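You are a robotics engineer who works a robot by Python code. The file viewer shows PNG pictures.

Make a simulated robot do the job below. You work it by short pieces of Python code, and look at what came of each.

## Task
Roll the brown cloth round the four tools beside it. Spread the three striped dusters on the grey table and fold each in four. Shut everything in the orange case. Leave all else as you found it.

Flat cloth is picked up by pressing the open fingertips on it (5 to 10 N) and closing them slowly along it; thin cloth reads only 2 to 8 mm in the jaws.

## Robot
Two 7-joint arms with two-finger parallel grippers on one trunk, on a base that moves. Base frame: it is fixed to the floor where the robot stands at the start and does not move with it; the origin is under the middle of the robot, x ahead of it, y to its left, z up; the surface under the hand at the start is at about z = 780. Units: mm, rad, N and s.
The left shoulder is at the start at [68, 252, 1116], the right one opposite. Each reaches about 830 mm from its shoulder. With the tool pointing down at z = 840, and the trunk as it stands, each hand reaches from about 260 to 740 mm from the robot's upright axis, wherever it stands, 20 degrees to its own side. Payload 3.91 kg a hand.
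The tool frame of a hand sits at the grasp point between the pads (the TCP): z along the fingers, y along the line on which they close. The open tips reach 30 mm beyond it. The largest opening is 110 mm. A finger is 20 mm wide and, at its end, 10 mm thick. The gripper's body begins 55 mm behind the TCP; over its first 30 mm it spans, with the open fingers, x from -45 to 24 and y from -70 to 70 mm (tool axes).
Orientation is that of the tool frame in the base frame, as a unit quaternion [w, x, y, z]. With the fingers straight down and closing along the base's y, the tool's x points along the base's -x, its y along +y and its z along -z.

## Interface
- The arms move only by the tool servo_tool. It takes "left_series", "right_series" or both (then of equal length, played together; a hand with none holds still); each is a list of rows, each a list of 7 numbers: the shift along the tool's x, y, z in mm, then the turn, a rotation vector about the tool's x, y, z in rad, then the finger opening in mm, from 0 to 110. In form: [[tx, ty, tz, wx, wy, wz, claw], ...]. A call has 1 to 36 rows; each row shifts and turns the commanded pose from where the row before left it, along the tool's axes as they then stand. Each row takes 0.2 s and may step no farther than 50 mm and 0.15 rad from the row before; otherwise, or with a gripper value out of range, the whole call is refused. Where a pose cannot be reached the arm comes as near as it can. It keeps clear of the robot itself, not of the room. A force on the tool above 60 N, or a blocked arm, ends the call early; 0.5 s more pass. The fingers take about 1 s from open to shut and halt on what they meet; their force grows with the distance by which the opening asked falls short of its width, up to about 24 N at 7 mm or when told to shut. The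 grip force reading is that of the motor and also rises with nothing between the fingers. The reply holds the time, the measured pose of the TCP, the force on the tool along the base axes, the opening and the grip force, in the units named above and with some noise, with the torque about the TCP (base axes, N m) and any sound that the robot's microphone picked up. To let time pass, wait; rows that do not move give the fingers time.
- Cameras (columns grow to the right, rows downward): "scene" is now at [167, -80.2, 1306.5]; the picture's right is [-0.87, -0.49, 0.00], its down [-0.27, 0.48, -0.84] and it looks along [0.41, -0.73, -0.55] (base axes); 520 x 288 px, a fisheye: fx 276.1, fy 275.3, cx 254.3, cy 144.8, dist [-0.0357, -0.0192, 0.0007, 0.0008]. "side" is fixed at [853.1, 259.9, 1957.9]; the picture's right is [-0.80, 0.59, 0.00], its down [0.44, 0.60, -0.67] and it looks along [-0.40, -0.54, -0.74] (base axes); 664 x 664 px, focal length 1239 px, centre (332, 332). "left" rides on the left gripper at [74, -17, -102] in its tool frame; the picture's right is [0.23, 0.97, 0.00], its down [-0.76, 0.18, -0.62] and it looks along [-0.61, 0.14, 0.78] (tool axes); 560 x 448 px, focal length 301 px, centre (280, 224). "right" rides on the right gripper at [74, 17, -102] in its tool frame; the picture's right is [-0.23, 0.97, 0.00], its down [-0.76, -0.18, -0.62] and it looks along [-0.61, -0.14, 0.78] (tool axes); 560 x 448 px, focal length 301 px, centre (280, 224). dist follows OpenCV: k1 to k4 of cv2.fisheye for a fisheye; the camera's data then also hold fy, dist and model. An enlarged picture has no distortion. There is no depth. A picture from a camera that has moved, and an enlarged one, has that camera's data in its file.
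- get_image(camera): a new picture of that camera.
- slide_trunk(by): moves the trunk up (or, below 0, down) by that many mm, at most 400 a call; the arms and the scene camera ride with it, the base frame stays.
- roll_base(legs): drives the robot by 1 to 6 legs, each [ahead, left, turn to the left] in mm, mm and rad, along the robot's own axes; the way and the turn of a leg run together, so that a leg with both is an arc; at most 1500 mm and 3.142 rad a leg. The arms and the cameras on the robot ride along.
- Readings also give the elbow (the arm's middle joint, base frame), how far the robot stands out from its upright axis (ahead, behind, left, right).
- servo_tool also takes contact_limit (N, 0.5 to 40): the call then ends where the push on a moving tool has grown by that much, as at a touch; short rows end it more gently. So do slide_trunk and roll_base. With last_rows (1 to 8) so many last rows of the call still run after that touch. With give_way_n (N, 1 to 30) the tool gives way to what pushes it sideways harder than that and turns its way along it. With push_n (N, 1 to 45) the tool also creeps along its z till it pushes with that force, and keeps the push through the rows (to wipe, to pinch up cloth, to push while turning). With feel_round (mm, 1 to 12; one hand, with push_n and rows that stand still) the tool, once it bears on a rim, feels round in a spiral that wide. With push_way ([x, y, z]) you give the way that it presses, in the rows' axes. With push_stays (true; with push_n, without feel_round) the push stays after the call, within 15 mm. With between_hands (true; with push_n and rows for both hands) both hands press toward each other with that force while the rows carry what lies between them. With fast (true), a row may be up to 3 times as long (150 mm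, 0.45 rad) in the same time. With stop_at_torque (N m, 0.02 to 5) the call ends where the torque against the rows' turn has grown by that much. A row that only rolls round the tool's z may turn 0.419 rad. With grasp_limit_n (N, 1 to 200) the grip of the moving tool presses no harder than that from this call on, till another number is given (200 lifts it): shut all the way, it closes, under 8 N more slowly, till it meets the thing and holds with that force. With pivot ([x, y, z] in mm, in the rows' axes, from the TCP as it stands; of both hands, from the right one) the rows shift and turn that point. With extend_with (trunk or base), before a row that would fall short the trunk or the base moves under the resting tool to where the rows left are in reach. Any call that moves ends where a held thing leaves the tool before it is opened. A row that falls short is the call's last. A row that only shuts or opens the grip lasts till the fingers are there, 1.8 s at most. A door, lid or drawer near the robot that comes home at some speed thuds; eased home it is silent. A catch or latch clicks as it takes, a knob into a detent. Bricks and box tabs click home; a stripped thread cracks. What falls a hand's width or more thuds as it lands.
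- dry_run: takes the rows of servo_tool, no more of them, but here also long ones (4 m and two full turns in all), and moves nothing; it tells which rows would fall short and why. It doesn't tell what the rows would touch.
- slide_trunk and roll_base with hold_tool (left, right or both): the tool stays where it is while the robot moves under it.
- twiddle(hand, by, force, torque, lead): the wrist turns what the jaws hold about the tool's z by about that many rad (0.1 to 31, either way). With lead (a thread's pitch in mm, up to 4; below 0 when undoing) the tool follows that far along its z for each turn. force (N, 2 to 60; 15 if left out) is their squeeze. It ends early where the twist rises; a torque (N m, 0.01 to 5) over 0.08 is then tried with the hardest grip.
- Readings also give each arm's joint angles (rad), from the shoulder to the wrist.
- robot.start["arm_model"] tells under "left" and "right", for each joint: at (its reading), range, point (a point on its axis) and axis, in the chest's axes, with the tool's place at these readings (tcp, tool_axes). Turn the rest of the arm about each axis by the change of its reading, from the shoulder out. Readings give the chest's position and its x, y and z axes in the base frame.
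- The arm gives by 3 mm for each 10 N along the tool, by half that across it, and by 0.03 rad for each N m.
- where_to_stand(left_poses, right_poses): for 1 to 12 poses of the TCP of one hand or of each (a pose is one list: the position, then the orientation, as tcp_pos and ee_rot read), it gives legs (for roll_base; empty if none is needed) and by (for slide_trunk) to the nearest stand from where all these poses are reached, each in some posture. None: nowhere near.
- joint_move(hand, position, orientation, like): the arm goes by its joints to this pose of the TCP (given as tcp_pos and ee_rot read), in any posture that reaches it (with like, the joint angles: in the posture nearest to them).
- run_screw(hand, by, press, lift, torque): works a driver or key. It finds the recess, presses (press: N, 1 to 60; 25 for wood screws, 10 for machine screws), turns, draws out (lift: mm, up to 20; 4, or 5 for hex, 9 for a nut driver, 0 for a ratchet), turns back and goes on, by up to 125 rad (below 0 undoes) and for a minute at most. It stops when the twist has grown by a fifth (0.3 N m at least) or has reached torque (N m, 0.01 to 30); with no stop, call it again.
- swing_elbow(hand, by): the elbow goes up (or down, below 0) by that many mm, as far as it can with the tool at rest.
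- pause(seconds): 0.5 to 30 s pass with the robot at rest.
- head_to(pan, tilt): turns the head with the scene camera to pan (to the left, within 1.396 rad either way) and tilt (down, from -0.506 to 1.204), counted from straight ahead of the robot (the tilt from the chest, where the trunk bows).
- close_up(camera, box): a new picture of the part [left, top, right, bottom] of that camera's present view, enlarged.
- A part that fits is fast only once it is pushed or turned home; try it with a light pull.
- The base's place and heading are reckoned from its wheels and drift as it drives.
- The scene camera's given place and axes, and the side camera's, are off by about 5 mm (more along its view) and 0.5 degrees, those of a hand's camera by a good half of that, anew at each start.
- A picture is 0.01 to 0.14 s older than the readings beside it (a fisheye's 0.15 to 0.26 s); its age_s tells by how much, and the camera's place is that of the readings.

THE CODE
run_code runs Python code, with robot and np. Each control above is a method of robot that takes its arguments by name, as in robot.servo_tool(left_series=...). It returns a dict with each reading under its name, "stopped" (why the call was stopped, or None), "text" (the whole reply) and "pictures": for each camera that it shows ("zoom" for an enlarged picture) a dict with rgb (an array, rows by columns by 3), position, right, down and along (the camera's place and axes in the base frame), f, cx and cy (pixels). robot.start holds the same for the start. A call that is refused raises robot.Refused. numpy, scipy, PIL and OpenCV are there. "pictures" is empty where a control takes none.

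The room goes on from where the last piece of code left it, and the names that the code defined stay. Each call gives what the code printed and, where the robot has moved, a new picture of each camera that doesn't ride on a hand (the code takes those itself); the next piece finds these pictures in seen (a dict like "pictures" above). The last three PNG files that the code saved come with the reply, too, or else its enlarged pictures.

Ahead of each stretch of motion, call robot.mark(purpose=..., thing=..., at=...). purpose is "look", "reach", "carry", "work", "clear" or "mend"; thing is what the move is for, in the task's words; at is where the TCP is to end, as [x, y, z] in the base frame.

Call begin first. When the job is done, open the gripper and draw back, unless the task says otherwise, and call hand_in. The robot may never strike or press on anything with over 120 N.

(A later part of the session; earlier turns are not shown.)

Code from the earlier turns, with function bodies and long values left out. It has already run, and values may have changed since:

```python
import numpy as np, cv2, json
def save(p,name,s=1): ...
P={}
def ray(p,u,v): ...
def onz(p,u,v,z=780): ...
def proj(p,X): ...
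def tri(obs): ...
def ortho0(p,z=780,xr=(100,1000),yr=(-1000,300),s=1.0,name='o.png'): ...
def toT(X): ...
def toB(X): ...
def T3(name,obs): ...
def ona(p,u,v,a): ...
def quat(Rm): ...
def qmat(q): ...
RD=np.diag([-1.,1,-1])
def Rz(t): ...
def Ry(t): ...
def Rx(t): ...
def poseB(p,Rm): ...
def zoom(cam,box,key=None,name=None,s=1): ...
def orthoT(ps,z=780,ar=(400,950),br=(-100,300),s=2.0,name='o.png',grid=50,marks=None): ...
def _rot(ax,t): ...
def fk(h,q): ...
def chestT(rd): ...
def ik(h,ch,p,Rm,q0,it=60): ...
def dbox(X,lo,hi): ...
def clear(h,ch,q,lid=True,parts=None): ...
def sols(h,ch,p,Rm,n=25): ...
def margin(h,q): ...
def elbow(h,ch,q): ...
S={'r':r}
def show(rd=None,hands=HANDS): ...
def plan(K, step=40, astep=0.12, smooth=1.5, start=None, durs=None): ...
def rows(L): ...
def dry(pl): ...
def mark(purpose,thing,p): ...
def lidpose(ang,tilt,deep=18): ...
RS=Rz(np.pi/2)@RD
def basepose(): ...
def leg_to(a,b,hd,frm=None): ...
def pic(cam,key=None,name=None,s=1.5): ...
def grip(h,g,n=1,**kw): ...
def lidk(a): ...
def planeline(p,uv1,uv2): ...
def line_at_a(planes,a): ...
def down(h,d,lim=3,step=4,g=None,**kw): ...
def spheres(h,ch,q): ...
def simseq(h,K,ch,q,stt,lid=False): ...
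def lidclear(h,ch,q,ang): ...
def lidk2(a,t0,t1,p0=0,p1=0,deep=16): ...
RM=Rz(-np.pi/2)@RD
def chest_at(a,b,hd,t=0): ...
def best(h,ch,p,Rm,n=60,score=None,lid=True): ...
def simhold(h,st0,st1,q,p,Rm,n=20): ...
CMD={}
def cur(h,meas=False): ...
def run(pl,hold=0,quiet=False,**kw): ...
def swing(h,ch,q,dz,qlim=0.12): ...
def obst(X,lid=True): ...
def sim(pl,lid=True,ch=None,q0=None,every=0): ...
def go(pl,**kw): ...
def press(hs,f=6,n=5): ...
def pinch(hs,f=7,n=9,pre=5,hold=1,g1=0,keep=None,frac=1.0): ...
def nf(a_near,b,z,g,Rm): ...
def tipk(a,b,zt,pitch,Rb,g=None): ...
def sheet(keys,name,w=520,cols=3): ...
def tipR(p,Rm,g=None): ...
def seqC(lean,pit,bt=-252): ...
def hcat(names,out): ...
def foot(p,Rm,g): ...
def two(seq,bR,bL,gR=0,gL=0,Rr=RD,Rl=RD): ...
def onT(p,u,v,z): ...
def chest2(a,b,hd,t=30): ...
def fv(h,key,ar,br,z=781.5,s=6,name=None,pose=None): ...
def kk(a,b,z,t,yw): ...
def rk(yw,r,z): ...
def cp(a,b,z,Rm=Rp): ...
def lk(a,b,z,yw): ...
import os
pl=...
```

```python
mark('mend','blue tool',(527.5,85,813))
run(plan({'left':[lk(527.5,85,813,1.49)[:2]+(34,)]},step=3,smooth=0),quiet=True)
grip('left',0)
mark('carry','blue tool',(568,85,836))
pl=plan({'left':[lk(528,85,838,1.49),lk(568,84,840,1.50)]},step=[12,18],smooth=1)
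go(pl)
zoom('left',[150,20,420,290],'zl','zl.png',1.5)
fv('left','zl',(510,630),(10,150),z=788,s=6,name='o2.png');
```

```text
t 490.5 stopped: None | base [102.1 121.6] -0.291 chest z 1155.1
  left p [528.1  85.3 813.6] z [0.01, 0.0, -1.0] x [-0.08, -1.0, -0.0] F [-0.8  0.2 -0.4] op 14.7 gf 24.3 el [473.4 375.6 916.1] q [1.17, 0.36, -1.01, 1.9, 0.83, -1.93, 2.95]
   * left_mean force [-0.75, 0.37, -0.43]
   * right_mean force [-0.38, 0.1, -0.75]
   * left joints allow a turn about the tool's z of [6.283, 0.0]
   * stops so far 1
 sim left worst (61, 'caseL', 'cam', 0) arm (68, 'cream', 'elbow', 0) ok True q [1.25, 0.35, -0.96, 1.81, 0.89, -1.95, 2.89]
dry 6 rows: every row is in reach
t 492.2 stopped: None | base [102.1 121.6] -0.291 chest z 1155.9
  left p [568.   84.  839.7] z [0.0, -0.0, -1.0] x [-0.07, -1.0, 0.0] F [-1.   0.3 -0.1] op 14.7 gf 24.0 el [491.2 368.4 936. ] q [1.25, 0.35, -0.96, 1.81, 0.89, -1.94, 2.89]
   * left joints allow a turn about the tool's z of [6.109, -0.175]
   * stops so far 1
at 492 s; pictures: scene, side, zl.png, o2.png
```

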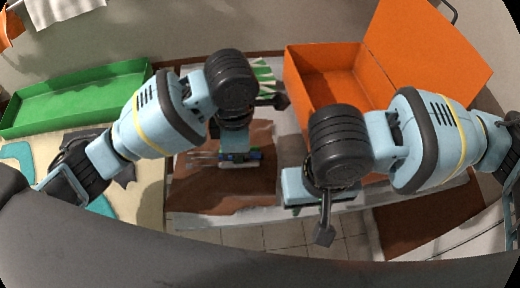

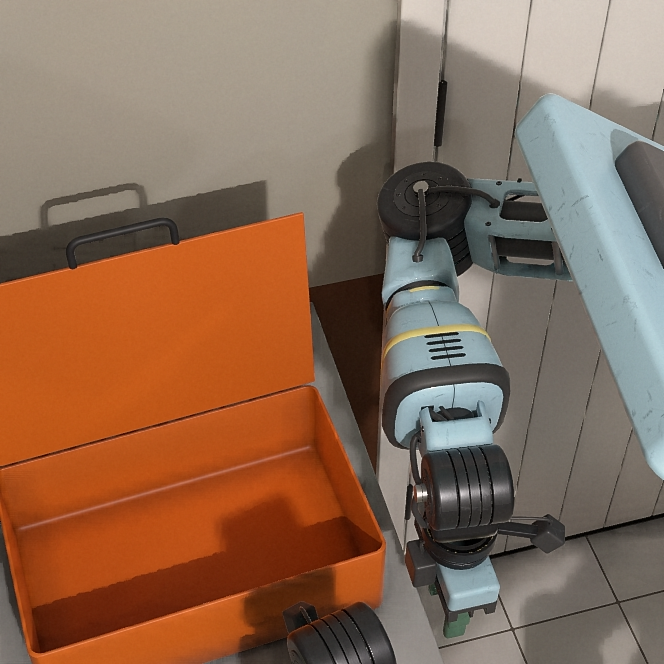

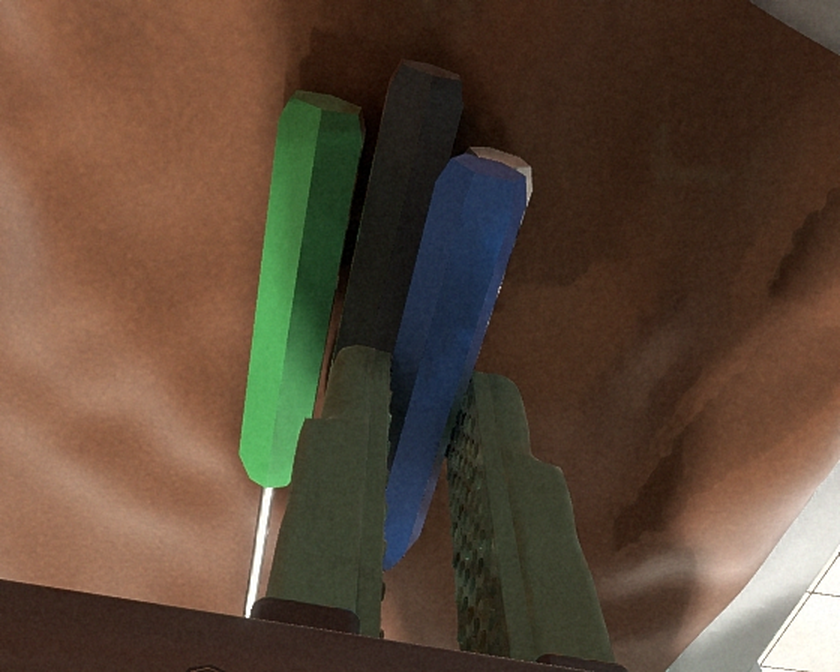

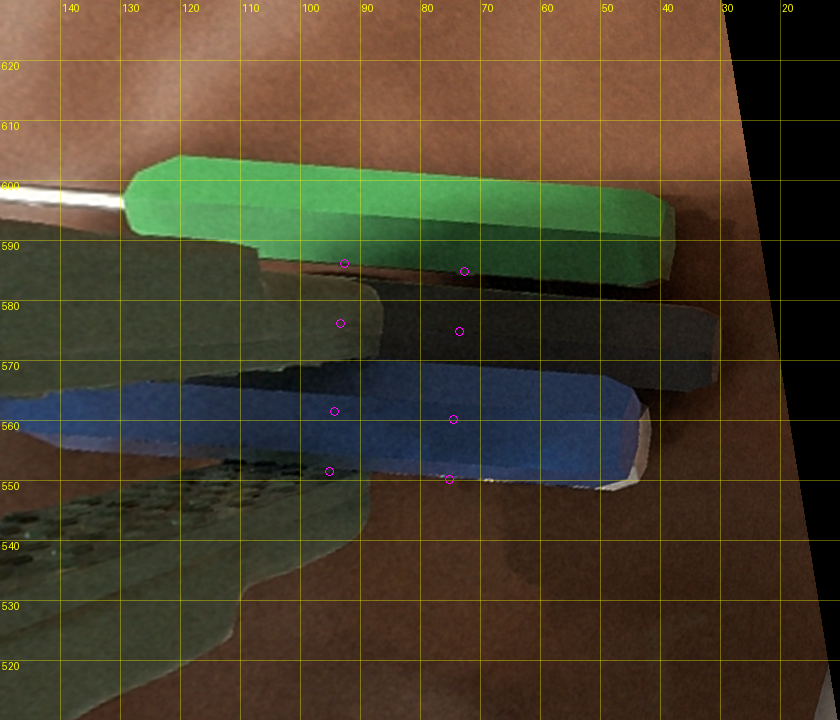

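```python
mark('carry','blue tool',(570.5,85,827.5))
run(plan({'left':[lk(570.5,85,833,1.50),lk(570.5,85,827.5,1.50)]},step=[4,3],smooth=0.5),contact_limit=1.5)
grip('left',24)
pic('left','l0','l0.png',1.5)
mark('clear','blue tool',(565,100,870))
run(plan({'left':[lk(570.5,85,842,1.5)[:2]+(26,),lk(565,100,870,1.3)[:2]+(32,)]},step=[8,18],smooth=1))
pic('left','l','l.png',1.5)
zoom('scene',[165,120,290,230],'zs','zs.png',1.7)
```

```text
t 493.5 stopped: None | base [102.1 121.6] -0.291 chest z 1155.9
  left p [570.4  85.4 828.2] z [-0.0, 0.0, -1.0] x [-0.07, -1.0, -0.0] F [-0.5  0.2 -0.5] op 14.7 gf 23.9 el [488.6 369.6 933. ] q [1.24, 0.36, -0.97, 1.78, 0.88, -1.92, 2.87]
   * left joints allow a turn about the tool's z of [6.109, -0.175]
   * stops so far 1
t 494.1 stopped: None | base [102.1 121.6] -0.291 chest z 1155.9
  left p [570.5  85.5 828. ] z [-0.0, 0.0, -1.0] x [-0.07, -1.0, -0.0] F [-0.7  0.2 -0.2] op 23.7 gf 0.1 el [488.6 369.6 933. ] q [1.24, 0.36, -0.97, 1.78, 0.88, -1.92, 2.87]
   * left_mean force [-0.54, 0.37, -0.38]
   * right_mean force [-0.4, 0.08, -0.69]
   * left joints allow a turn about the tool's z of [6.109, -0.175]
   * stops so far 1
t 495.6 stopped: None | base [102.1 121.6] -0.291 chest z 1156.2
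  left p [564.8  99.2 869.4] z [-0.0, -0.0, -1.0] x [-0.27, -0.96, 0.0] F [-1.  -0.2 -0.6] op 30.8 gf 0.0 el [508.4 387.5 962.9] q [1.34, 0.43, -1.01, 1.89, 1.03, -1.94, 2.76]
   * left joints allow a turn about the tool's z of [5.934, -0.175]
   * stops so far 1
at 496 s; pictures: scene, side, l0.png, l.png, zs.png
```

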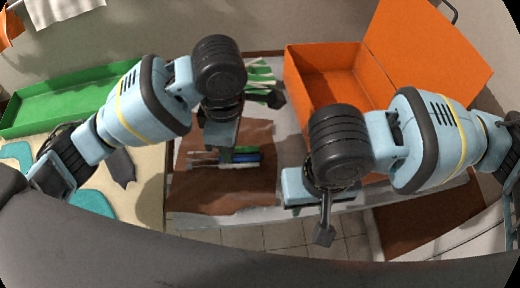

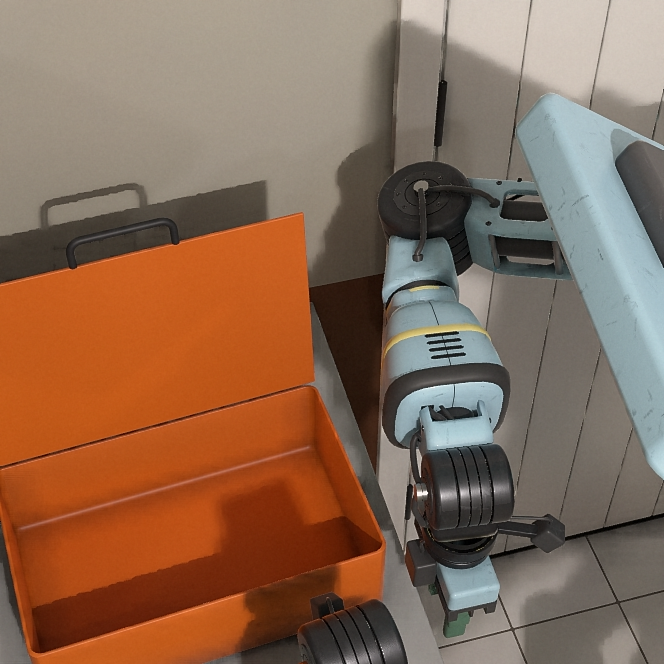

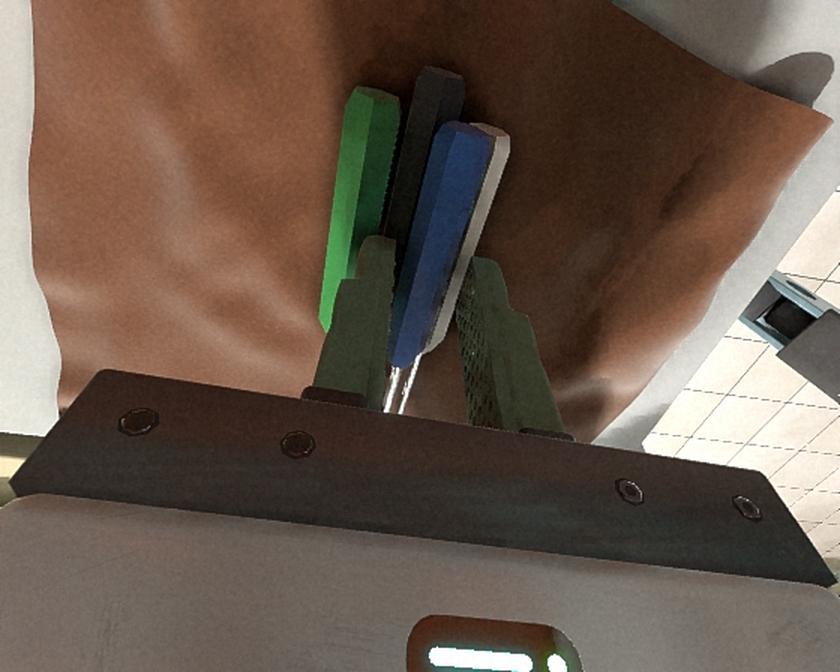

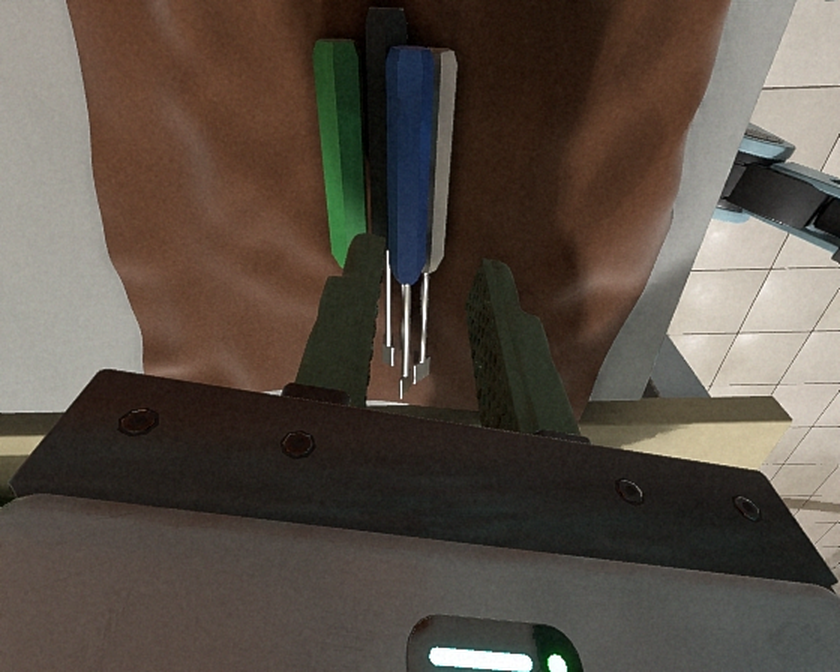

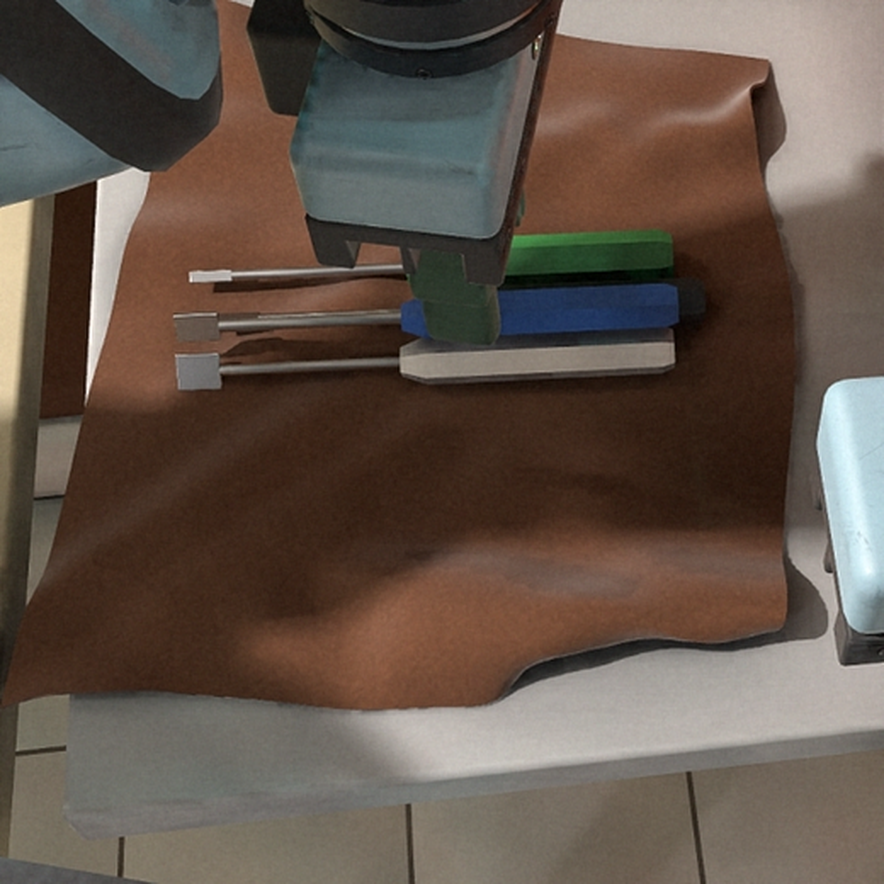

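```python
def ek(Ca,b,Cz,th,g,Rb,yw=0,lean=0,gc=None):
    # pose from the far finger's inner tip corner C
    Rm=Rz(yw)@Ry(-th)@Rx(-lean)@Rb; e=Rm[:,1]*(1 if Rb is RM else -1)
    return (np.array([Ca,b,Cz],float)-g/2*e-30*Rm[:,2],Rm,g if gc is None else gc)
print(RM[:,1],RS[:,1])
th=0.7;G=100
KL=[((535,140,885),Rz(0.5)@RD,50),((490,185,885),Ry(-0.25)@Rz(-0.6)@RD,80),ek(493,214,830,0.62,G,RM),ek(493,214,795,th,G,RM)]
KR=[((420,-10,870),Rz(0.5)@RD,60),((420,10,865),Ry(-0.3)@Rz(1.1)@RD,85),ek(484,30,825,0.62,G,RS),ek(484,30,795,th,G,RS)]
pl=plan({'left':KL,'right':KR},step=35,astep=0.14)
sim(pl,every=6);dry(pl)
KL2=KL+[ek(493,214,781,th,G,RM),ek(432,210,781,th,G,RM),ek(423,210,783,th,0,RM)]
KR2=KR+[ek(484,30,781,th,G,RS),ek(432,26,781,th,G,RS),ek(423,26,783,th,0,RS)]
pl2=plan({'left':KL2,'right':KR2},step=35,astep=0.14)
sim(pl2,every=8);dry(pl2)
```

```text
[1. 0. 0.] [-1.  0.  0.]
    left 0 True [564.8  99.2 869.4] el [508.6 387.7 962.9] [1.34, 0.43, -1.01, 1.89, 1.03, -1.94, 2.76] (101, 'caseL', 'cam')
    left 6 True [537.6 136.3 883.5] el [513.  430.9 984.8] [1.39, 0.57, -1.07, 2.07, 1.15, -1.9, 2.15] (137, 'cream', 'elbow')
    left 12 True [504.6 170.4 885. ] el [ 514.5  463.7 1008.8] [1.46, 0.69, -1.25, 2.32, 1.05, -1.88, 1.52] (152, 'table', 'body')
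    left 17 False [472.5 194.2 866.1] el [ 514.4  471.3 1015.2] [1.5, 0.72, -1.5, 2.48, 0.79, -1.89, 1.04] (118, 'table', 'body')
    left 18 False [465.1 198.1 858.1] el [ 515.7  464.2 1011.6] [1.5, 0.7, -1.58, 2.48, 0.71, -1.9, 0.95] (105, 'table', 'body')
    left 19 False [457.8 202.  850.1] el [ 516.6  457.1 1007.8] [1.5, 0.68, -1.66, 2.48, 0.62, -1.92, 0.87] (93, 'table', 'body')
    left 20 False [450.4 205.9 842.1] el [ 517.5  450.1 1004.4] [1.51, 0.65, -1.76, 2.48, 0.52, -1.93, 0.79] (81, 'table', 'body')
    left 21 False [443.  209.7 834.1] el [ 518.7  442.8 1002. ] [1.52, 0.63, -1.86, 2.48, 0.42, -1.94, 0.73] (73, 'cream', 'body')
    left 22 False [436.9 213.  821.7] el [518.9 437.5 999.1] [1.52, 0.61, -1.98, 2.48, 0.31, -1.94, 0.68] (52, 'cream', 'body')
    left 23 False [435.3 214.  797.9] el [514.8 440.9 993.4] [1.51, 0.61, -2.09, 2.48, 0.17, -1.94, 0.69] (29, 'cream', 'body')
    left 24 True [435.4 214.  785.7] el [512.4 442.4 989.9] [1.5, 0.61, -2.13, 2.47, 0.11, -1.94, 0.71] (20, 'cream', 'body')
 sim left worst (20, 'cream', 'body', 24) arm (97, 'cream', 'fore', 24) ok False q [1.5, 0.61, -2.13, 2.47, 0.11, -1.94, 0.71]
    right 0 True [418.1 -29.9 867.5] el [ 350.8 -329.5 1089.9] [1.85, 0.43, -1.7, 2.15, 1.33, -1.49, 1.49] (39, 'caseL', 'body')
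    right 6 True [419.8 -11.8 869.7] el [ 364.3 -312.8 1099.3] [1.88, 0.37, -1.73, 2.13, 1.35, -1.46, 1.04] (42, 'caseL', 'body')
    right 12 True [420.    3.5 866.6] el [ 376.6 -295.5 1111.8] [1.93, 0.3, -1.82, 2.22, 1.13, -1.44, 0.78] (49, 'lid', 'elbow')
    right 18 True [422.6  19.  844.9] el [ 391.4 -266.3 1113.2] [1.95, 0.2, -2.0, 2.27, 0.8, -1.44, 0.62] (51, 'lid', 'elbow')
    right 24 True [426.4  30.  785.7] el [ 400.3 -224.7 1076.5] [1.86, 0.06, -2.26, 2.19, 0.37, -1.5, 0.62] (63, 'table', 'body')
 sim right worst (36, 'caseL', 'body', 2) arm (48, 'lid', 'elbow', 15) ok True q [1.86, 0.06, -2.26, 2.19, 0.37, -1.5, 0.62]
dry 24 rows: left hand would fall short: row 18, 19, 20, 21 (row 18: joint 4 at its end (1 is at the shoulder); short by 7.0 mm and 0.07 rad; another posture of the arm reaches the last pose; with extend_with the robot looks for a place from which the rows are in reach)
    left 0 True [564.8  99.2 869.4] el [508.6 387.7 962.9] [1.34, 0.43, -1.01, 1.89, 1.03, -1.94, 2.76] (101, 'caseL', 'cam')
    left 8 True [527.6 147.4 885. ] el [514.1 441.1 992.3] [1.41, 0.61, -1.12, 2.14, 1.14, -1.9, 1.95] (144, 'cream', 'elbow')
    left 16 True [482.1 189.1 876.5] el [ 512.8  478.6 1018.6] [1.49, 0.75, -1.41, 2.47, 0.89, -1.86, 1.15] (134, 'table', 'body')
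    left 17 False [474.9 192.9 868.7] el [ 513.9  473.7 1016.3] [1.5, 0.73, -1.48, 2.48, 0.81, -1.88, 1.07] (122, 'table', 'body')
    left 18 False [467.7 196.8 860.8] el [ 515.3  466.6 1012.8] [1.5, 0.71, -1.55, 2.48, 0.74, -1.9, 0.98] (109, 'table', 'body')
    left 19 False [460.4 200.6 853. ] el [ 516.3  459.7 1009.1] [1.5, 0.68, -1.63, 2.48, 0.65, -1.91, 0.9] (97, 'table', 'body')
    left 20 False [453.2 204.4 845.1] el [ 517.1  452.8 1005.6] [1.51, 0.66, -1.72, 2.48, 0.56, -1.93, 0.82] (85, 'table', 'body')
    left 21 False [445.9 208.2 837.3] el [ 518.1  445.8 1002.8] [1.51, 0.64, -1.82, 2.48, 0.46, -1.93, 0.75] (75, 'table', 'body')
    left 22 False [438.9 211.9 828.6] el [ 519.3  438.8 1000.7] [1.52, 0.61, -1.93, 2.48, 0.36, -1.94, 0.69] (61, 'cream', 'body')
    left 23 False [435.4 213.8 808. ] el [516.8 438.7 995.8] [1.52, 0.6, -2.05, 2.48, 0.22, -1.94, 0.69] (38, 'cream', 'body')
    left 24 True [429.7 213.6 781. ] el [510.2 439.8 984.7] [1.48, 0.6, -2.14, 2.47, 0.1, -1.95, 0.71] (18, 'cream', 'body')
    left 27 False [396.1 210.  797. ] el [ 545.8  294.8 1044.7] [1.78, 0.17, -2.47, 2.48, 0.47, -1.96, 1.3] (32, 'cream', 'body')
    left 28 False [403.7 210.  805.9] el [ 549.3  300.3 1052.9] [1.8, 0.19, -2.45, 2.48, 0.48, -1.95, 1.27] (36, 'cream', 'body')
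 sim left worst (15, 'cream', 'body', 25) arm (92, 'cream', 'fore', 24) ok False q [1.8, 0.19, -2.45, 2.48, 0.48, -1.95, 1.27]
    right 0 True [418.1 -29.9 867.5] el [ 350.8 -329.5 1089.9] [1.85, 0.43, -1.7, 2.15, 1.33, -1.49, 1.49] (39, 'caseL', 'body')
    right 8 True [420.   -6.7 869.2] el [ 368.7 -306.8 1103.1] [1.9, 0.35, -1.75, 2.14, 1.3, -1.46, 0.94] (49, 'caseL', 'body')
    right 16 True [420.8  12.8 858.6] el [ 384.  -282.6 1116.2] [1.96, 0.26, -1.91, 2.27, 0.95, -1.43, 0.66] (48, 'lid', 'elbow')
    right 24 True [421.5  29.6 780.6] el [ 399.5 -223.8 1072.1] [1.85, 0.06, -2.27, 2.19, 0.36, -1.51, 0.62] (61, 'table', 'body')
    right 28 True [403.7  26.  805.9] el [ 400.7 -227.1 1081.5] [1.88, 0.07, -2.24, 2.3, 0.39, -1.59, 0.64] (68, 'lid', 'elbow')
 sim right worst (36, 'caseL', 'body', 2) arm (48, 'lid', 'elbow', 15) ok True q [1.88, 0.07, -2.24, 2.3, 0.39, -1.59, 0.64]
dry 28 rows: left hand would fall short: row 18, 19, 20, 21, 22 (row 18: joint 4 at its end (1 is at the shoulder); short by 4.0 mm and 0.035 rad; the last pose is in reach with the trunk moved by 50.0 mm; with extend_with the robot looks for a place from which the rows are in reach)
at 496 s; pictures: scene, side
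```

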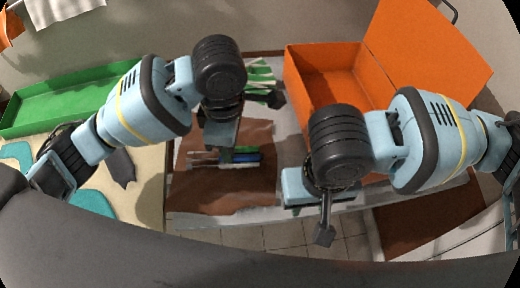

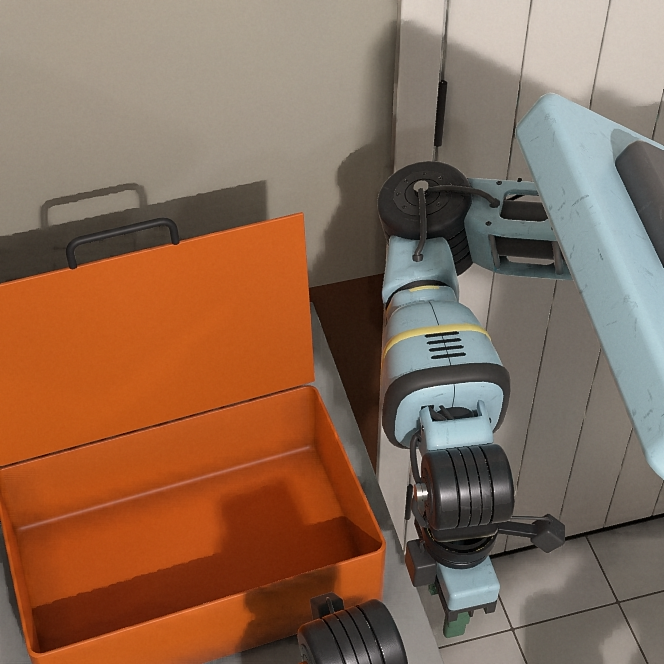

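```python
def flip(b,Rb,lean=0):
    return [ek(450,b,825,0.45,0,Rb,lean=lean*.3),ek(490,b,845,0.05,0,Rb,lean=lean*.7),ek(525,b,830,-0.35,0,Rb,lean=lean),ek(542,b,803,-0.55,0,Rb,lean=lean)]
pl3=plan({'left':KL2+flip(208,RM),'right':KR2+flip(26,RS,0.12)},step=35,astep=0.14)
c0=chestT(S['r']);print(c0[0],chest2(102.1,121.6,-0.291,t=26)[0])
for st in [(102,122,-0.14),(83,127,-0.14),(60,134,-0.2),(50,137,-0.291),(70,125,-0.1)]:
    print(st);sim(pl3,ch=chest2(*st,t=26))
```

```text
[ 142.6  113.7 1156.2] [ 146.3  108.4 1152. ]
(102, 122, -0.14)
 sim left worst (16, 'cream', 'body', 24) arm (82, 'cream', 'fore', 25) ok False q [1.88, 0.53, -1.84, 1.52, 1.97, -1.48, -0.51]
 sim right worst (8, 'lid', 'elbow', 10) arm (8, 'lid', 'elbow', 10) ok True q [1.88, 0.03, -1.89, 1.08, 1.96, -1.67, -0.72]
(83, 127, -0.14)
 sim left worst (16, 'cream', 'body', 24) arm (84, 'cream', 'fore', 25) ok False q [1.7, 0.5, -1.56, 1.42, 1.8, -1.67, -0.51]
 sim right worst (27, 'lid', 'elbow', 11) arm (27, 'lid', 'elbow', 11) ok True q [1.87, -0.01, -1.88, 0.96, 1.95, -1.7, -0.79]
(60, 134, -0.2)
 sim left worst (16, 'cream', 'body', 24) arm (84, 'cream', 'fore', 25) ok True q [1.68, 0.54, -1.52, 1.38, 1.79, -1.69, -0.53]
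 sim right worst (31, 'caseL', 'cam', 37) arm (64, 'lid', 'elbow', 15) ok True q [1.83, -0.2, -1.89, 0.61, 1.91, -1.79, -0.99]
(50, 137, -0.291)
 sim left worst (16, 'cream', 'body', 24) arm (81, 'cream', 'fore', 25) ok False q [1.64, 0.67, -1.47, 1.45, 1.78, -1.68, -0.51]
 sim right worst (31, 'caseL', 'cam', 37) arm (77, 'caseL', 'fore', 37) ok False q [1.73, -0.37, -1.57, 0.37, 1.51, -1.89, -1.13]
(70, 125, -0.1)
 sim left worst (16, 'cream', 'body', 24) arm (86, 'cream', 'fore', 25) ok True q [1.71, 0.42, -1.57, 1.3, 1.8, -1.69, -0.58]
 sim right worst (29, 'lid', 'elbow', 12) arm (29, 'lid', 'elbow', 12) ok True q [1.86, 0.02, -1.88, 0.94, 1.95, -1.71, -0.8]
at 496 s; pictures: none, as the robot has not moved
```

```python
print(sim(pl3,ch=chest2(62,133,-0.18,t=26)))
mark('reach','brown cloth',(525,161,869))
leg=leg_to(62,133,-0.18);print(leg)
rd=robot.roll_base(legs=[leg]);S['r']=rd;CMD.clear();show()
zoom('scene',[175,85,325,235],'zs')
orthoT(P['zs'],z=783,ar=(400,780),br=(-80,260),s=2.7,name='o.png',grid=20);
pic('right','r','r.png',1.5)
```

```text
sim left worst (16, 'cream', 'body', 24) arm (84, 'cream', 'fore', 25) ok True q [1.69, 0.52, -1.53, 1.36, 1.79, -1.69, -0.54]
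 sim right worst (31, 'caseL', 'cam', 37) arm (57, 'lid', 'elbow', 15) ok True q [1.84, -0.15, -1.89, 0.69, 1.92, -1.77, -0.95]
18
[-41.666829140632316, 1.7619915797867693, 0.11100000000000004]
t 496.9 stopped: None | base [ 61.9 137. ] -0.178 chest z 1156.0
  left p [523.9 163.6 869.5] z [-0.0, -0.0, -1.0] x [-0.16, -0.99, 0.0] F [-0.8 -0.2 -0.2] op 30.8 gf 0.0 el [436.2 442.7 963. ] q [1.34, 0.43, -1.0, 1.89, 1.03, -1.94, 2.76]
  right p [392.3  18.5 867.5] z [0.0, -0.0, -1.0] x [-1.0, -0.07, -0.0] F [-0.5 -0.1 -0.6] op 38.4 gf 0.1 el [ 360.4 -286.6 1090.1] q [1.85, 0.43, -1.7, 2.15, 1.33, -1.49, 1.49]
   * stops so far 1
at 497 s; pictures: scene, side, o.png, r.png
```

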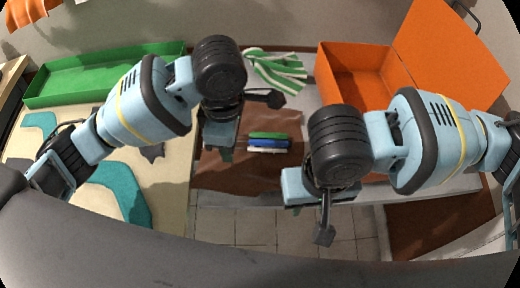

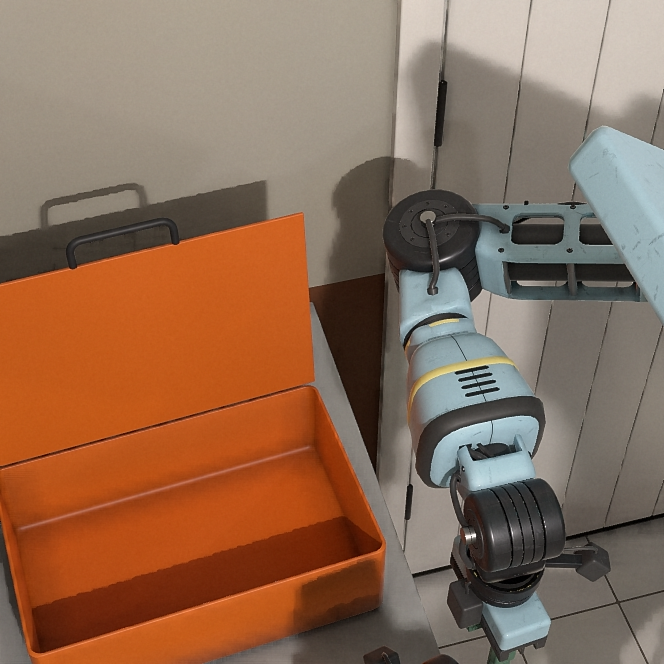

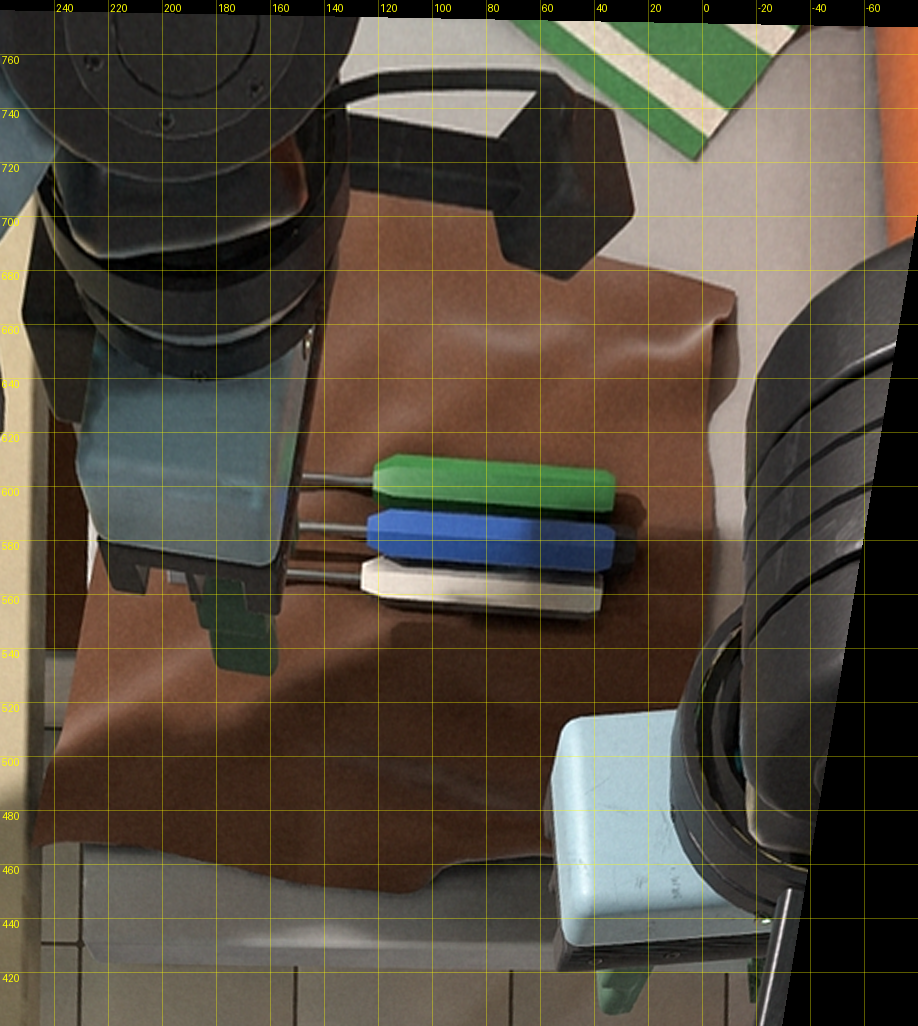

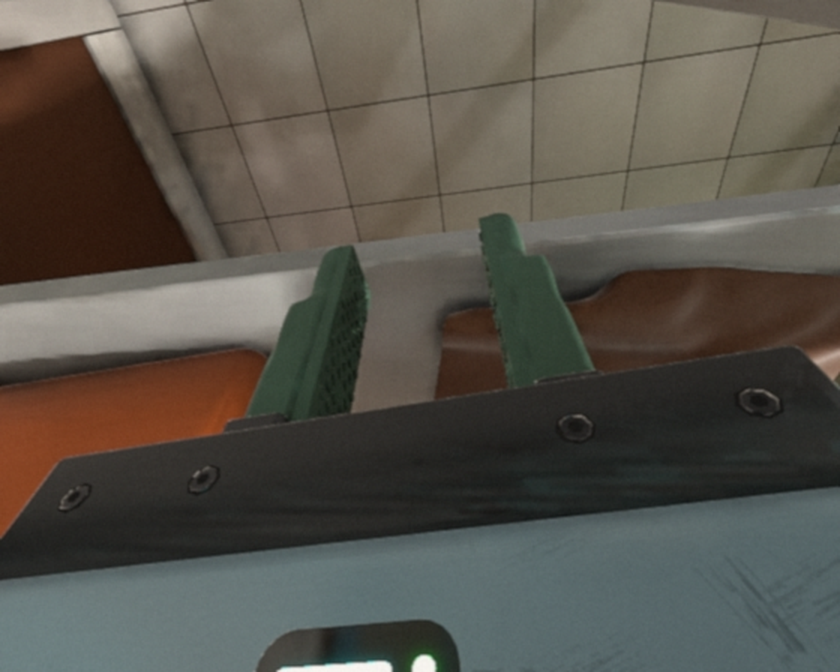

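```python
def fclear(pl):
    for h,L in pl.items():
        w=(1e9,)
        for i,(p,Rm,g) in enumerate(L):
            for s in (-1,1):
                for x in (-11,11):
                    for y,z in ((g/2,30),(g/2+10,30),(g/2,10),(g/2+14,5),(g/2,-20),(g/2+18,-30)):
                        X=np.array(p)+Rm@[x,s*y,z]
                        d=np.linalg.norm(np.maximum([423-X[0],X[1]-233,X[2]-780],0))
                        if d<w[0]:w=(round(d,1),i,X.round(0))
        print(' fingers vs table',h,w)
KL=[((505,175,885),Ry(-0.1)@Rz(0.3)@RD,55),((470,200,880),Ry(-0.35)@Rz(-0.8)@RD,85),ek(490,217,835,0.66,G,RM),ek(492,217,797,th,G,RM)]
KR=[((400,20,870),Ry(-0.1)@Rz(0.55)@RD,60),((410,25,865),Ry(-0.35)@Rz(1.1)@RD,85),ek(482,32,830,0.66,G,RS),ek(484,32,797,th,G,RS)]
pl=plan({'left':KL,'right':KR},step=[35,35,30,16],astep=0.14)
fclear(pl)
mark('reach','brown cloth',KR[-1][0])
go(pl)
pic('left','l','l.png',1.5);pic('right','r','r.png',1.5)
fv('left','l',(400,540),(150,280),z=781,s=5,name='o1.png');fv('right','r',(400,540),(-30,100),z=781,s=5,name='o2.png');hcat(['o1.png','o2.png'],'o.png');os.remove('o1.png');os.remove('o2.png')
```

```text
fingers vs table left (np.float64(7.5), 26, array([416., 228., 733.]))
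 fingers vs table right (np.float64(15.5), 26, array([408.,  21., 733.]))
 sim left worst (20, 'cream', 'body', 26) arm (106, 'cream', 'wrist', 26) ok True q [1.6, 0.56, -2.05, 2.35, 0.22, -1.76, 0.57]
 sim right worst (64, 'table', 'body', 26) arm (65, 'lid', 'elbow', 10) ok True q [1.89, 0.2, -2.25, 2.18, 0.38, -1.45, 0.61]
dry 26 rows: every row is in reach
t 502.5 stopped: None | base [ 61.8 137.1] -0.178 chest z 1156.2
  left p [434.4 216.9 787.5] z [0.64, 0.0, -0.77] x [0.0, 1.0, 0.0] F [0.9 1.3 0. ] op 99.8 gf 0.1 el [ 470.5  459.1 1040. ] q [1.71, 0.5, -2.17, 2.35, 0.29, -1.73, 0.69]
  right p [427.   31.7 788. ] z [0.64, 0.0, -0.77] x [0.0, -1.0, -0.0] F [-0.6  0.1 -0.5] op 98.4 gf 0.1 el [ 387.9 -223.9 1087.1] q [1.89, 0.2, -2.25, 2.18, 0.38, -1.45, 0.6]
   * left joints allow a turn about the tool's z of [4.189, -4.014]
   * right joints allow a turn about the tool's z of [4.189, -4.014]
   * stops so far 1
at 502 s; pictures: scene, side, l.png, r.png, o.png
```

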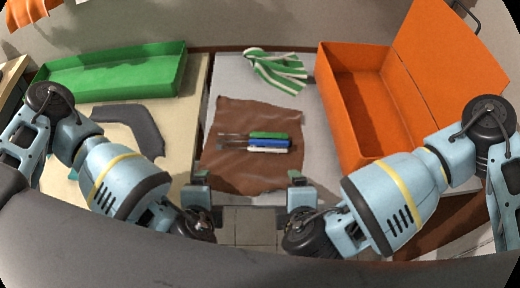

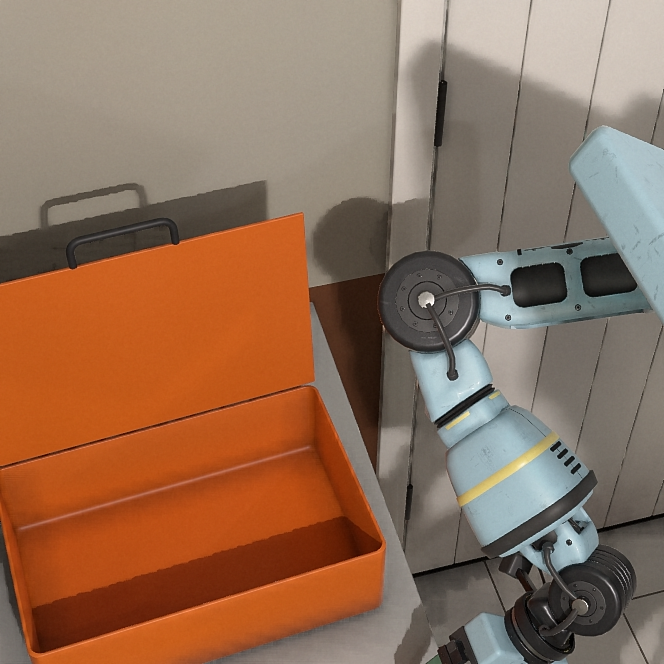

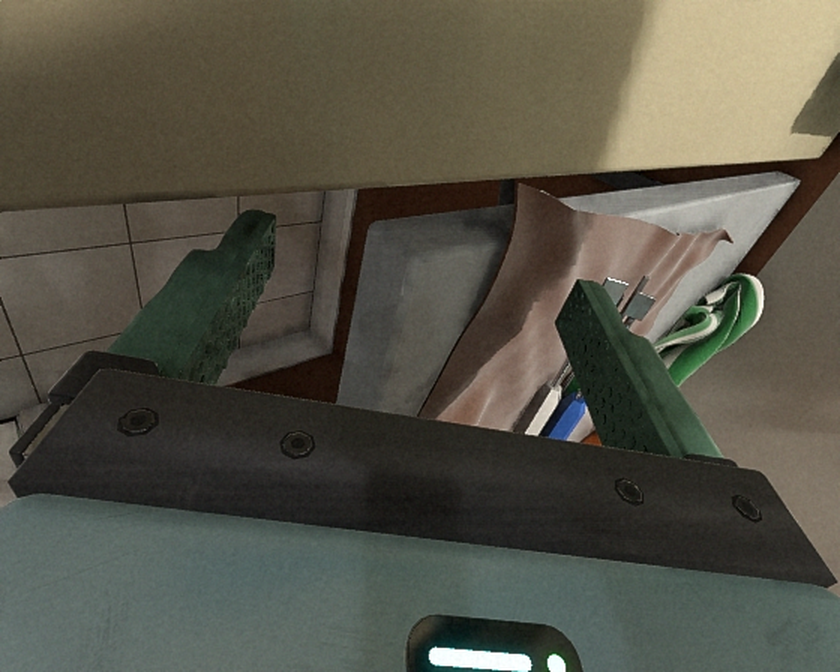

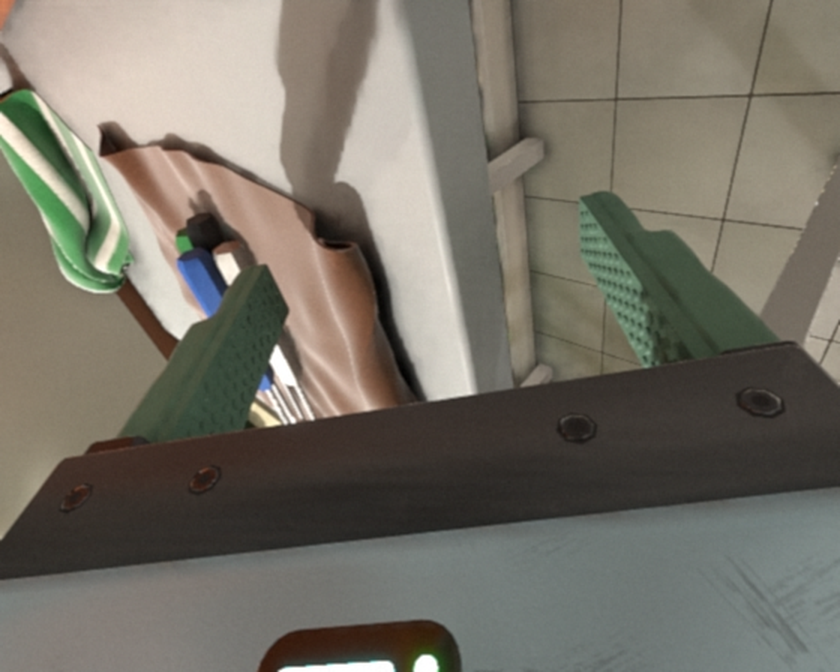

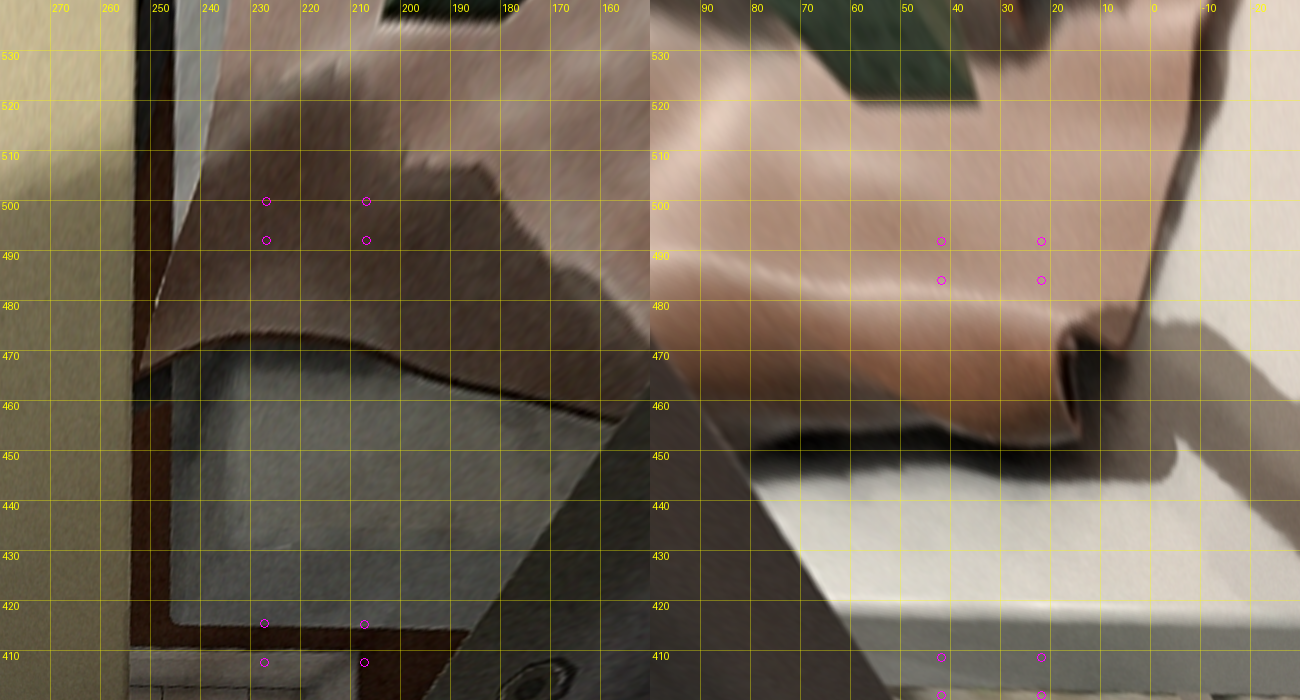

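```python
mark('work','brown cloth',ek(478,30,781,th,G,RS)[0])
pl=plan({'left':[ek(497,217,786,th,G,RM)],'right':[ek(478,30,788,th,G,RS)]},step=6,smooth=0.5)
run(pl,quiet=True)
down('right',12,lim=2.5,step=2.5)
down('left',10,lim=2.5,step=2.5)
def Cpt(h,Rb):
    p,Rm,_=cur(h,True);g=S['r'][h+'_opening'];e=Rm[:,1]*(1 if Rb is RM else -1);return (p+30*Rm[:,2]+g/2*e).round(1)
print(Cpt('left',RM),Cpt('right',RS))
pic('left','l','l.png',1.5);pic('right','r','r.png',1.5)
```

```text
t 505.3 stopped: stopped in row 5 (right hand): the force on the tool changed by as much as was asked; the commanded pose now lies on the row's line, as far along as the tool got | base [ 61.8 137.1] -0.178 chest z 1156.2
  right p [420.1  30.3 769.5] z [0.64, 0.0, -0.77] x [0.0, -1.0, -0.0] F [-0.4 -0.   0.6] op 98.7 gf 0.6 el [ 384.8 -221.8 1070.9] q [1.85, 0.2, -2.28, 2.16, 0.33, -1.45, 0.62]
   * right joints allow a turn about the tool's z of [4.014, -4.014]
   * stops so far 1
   * stopped in row 5 (right hand) the force on the tool changed by as much as was asked; the commanded pose now lies on the row's line, as far along as the tool got
t 506.7 stopped: stopped in row 4 (left hand): the force on the tool changed by as much as was asked; the commanded pose now lies on the row's line, as far along as the tool got | base [ 61.8 137.1] -0.178 chest z 1156.2
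  left p [439.4 216.5 769.8] z [0.65, 0.0, -0.76] x [0.0, 1.0, 0.0] F [0.4 1.1 1.5] op 99.8 gf 0.1 el [ 467.4  459.  1031.1] q [1.68, 0.5, -2.18, 2.29, 0.24, -1.7, 0.69]
   * left joints allow a turn about the tool's z of [4.014, -4.014]
   * stops so far 1
   * stopped in row 4 (left hand) the force on the tool changed by as much as was asked; the commanded pose now lies on the row's line, as far along as the tool got
[496.8 216.3 779.4] [477.   30.4 778.4]
at 507 s; pictures: scene, side, l.png, r.png
```

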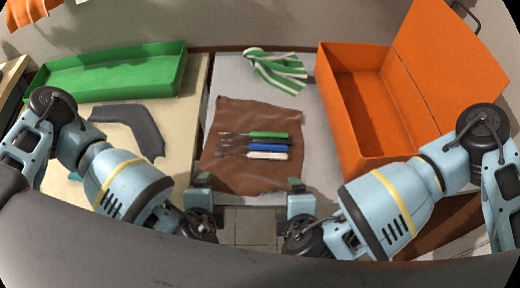

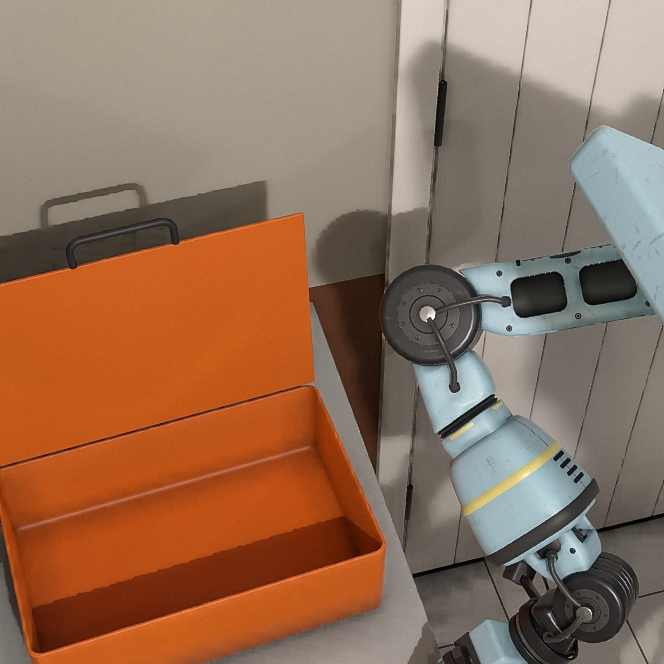

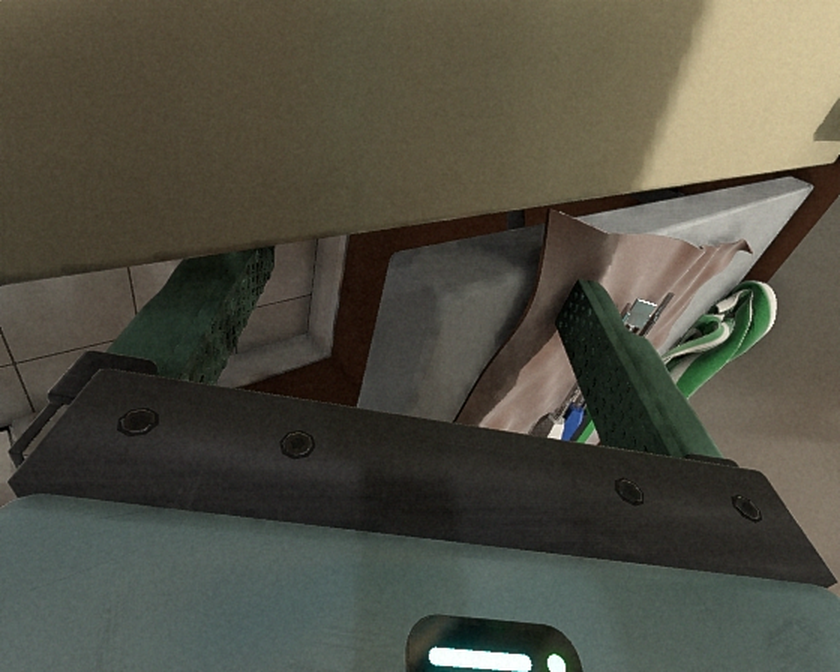

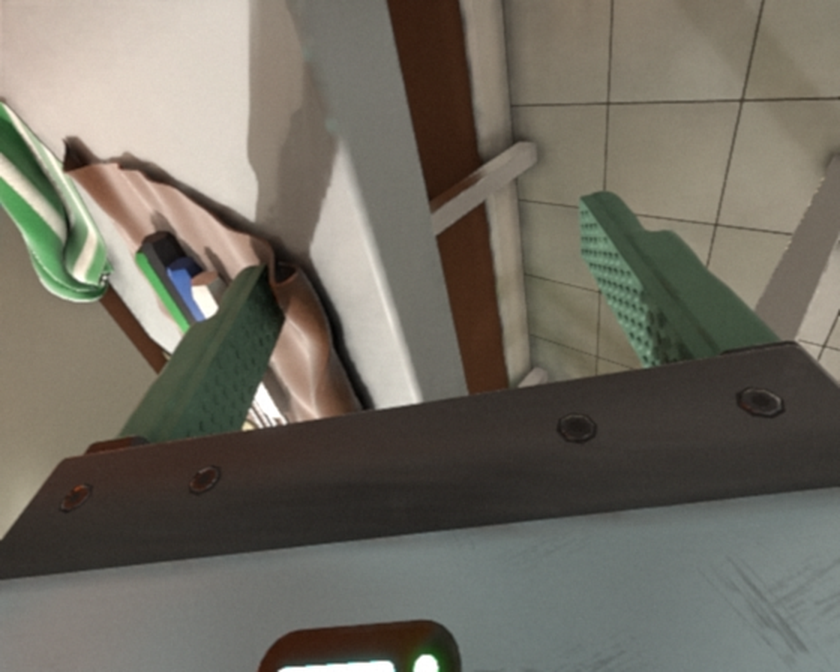

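```python
zoom('scene',[190,85,320,215],'zs','zs.png',1.7)
orthoT(P['zs'],z=788,ar=(400,780),br=(-80,260),s=2.7,name='o.png',grid=20);
zoom('right',[20,60,260,290],'zr','zr.png',1.6)
```

```text
at 507 s; pictures: zs.png, o.png, zr.png
```

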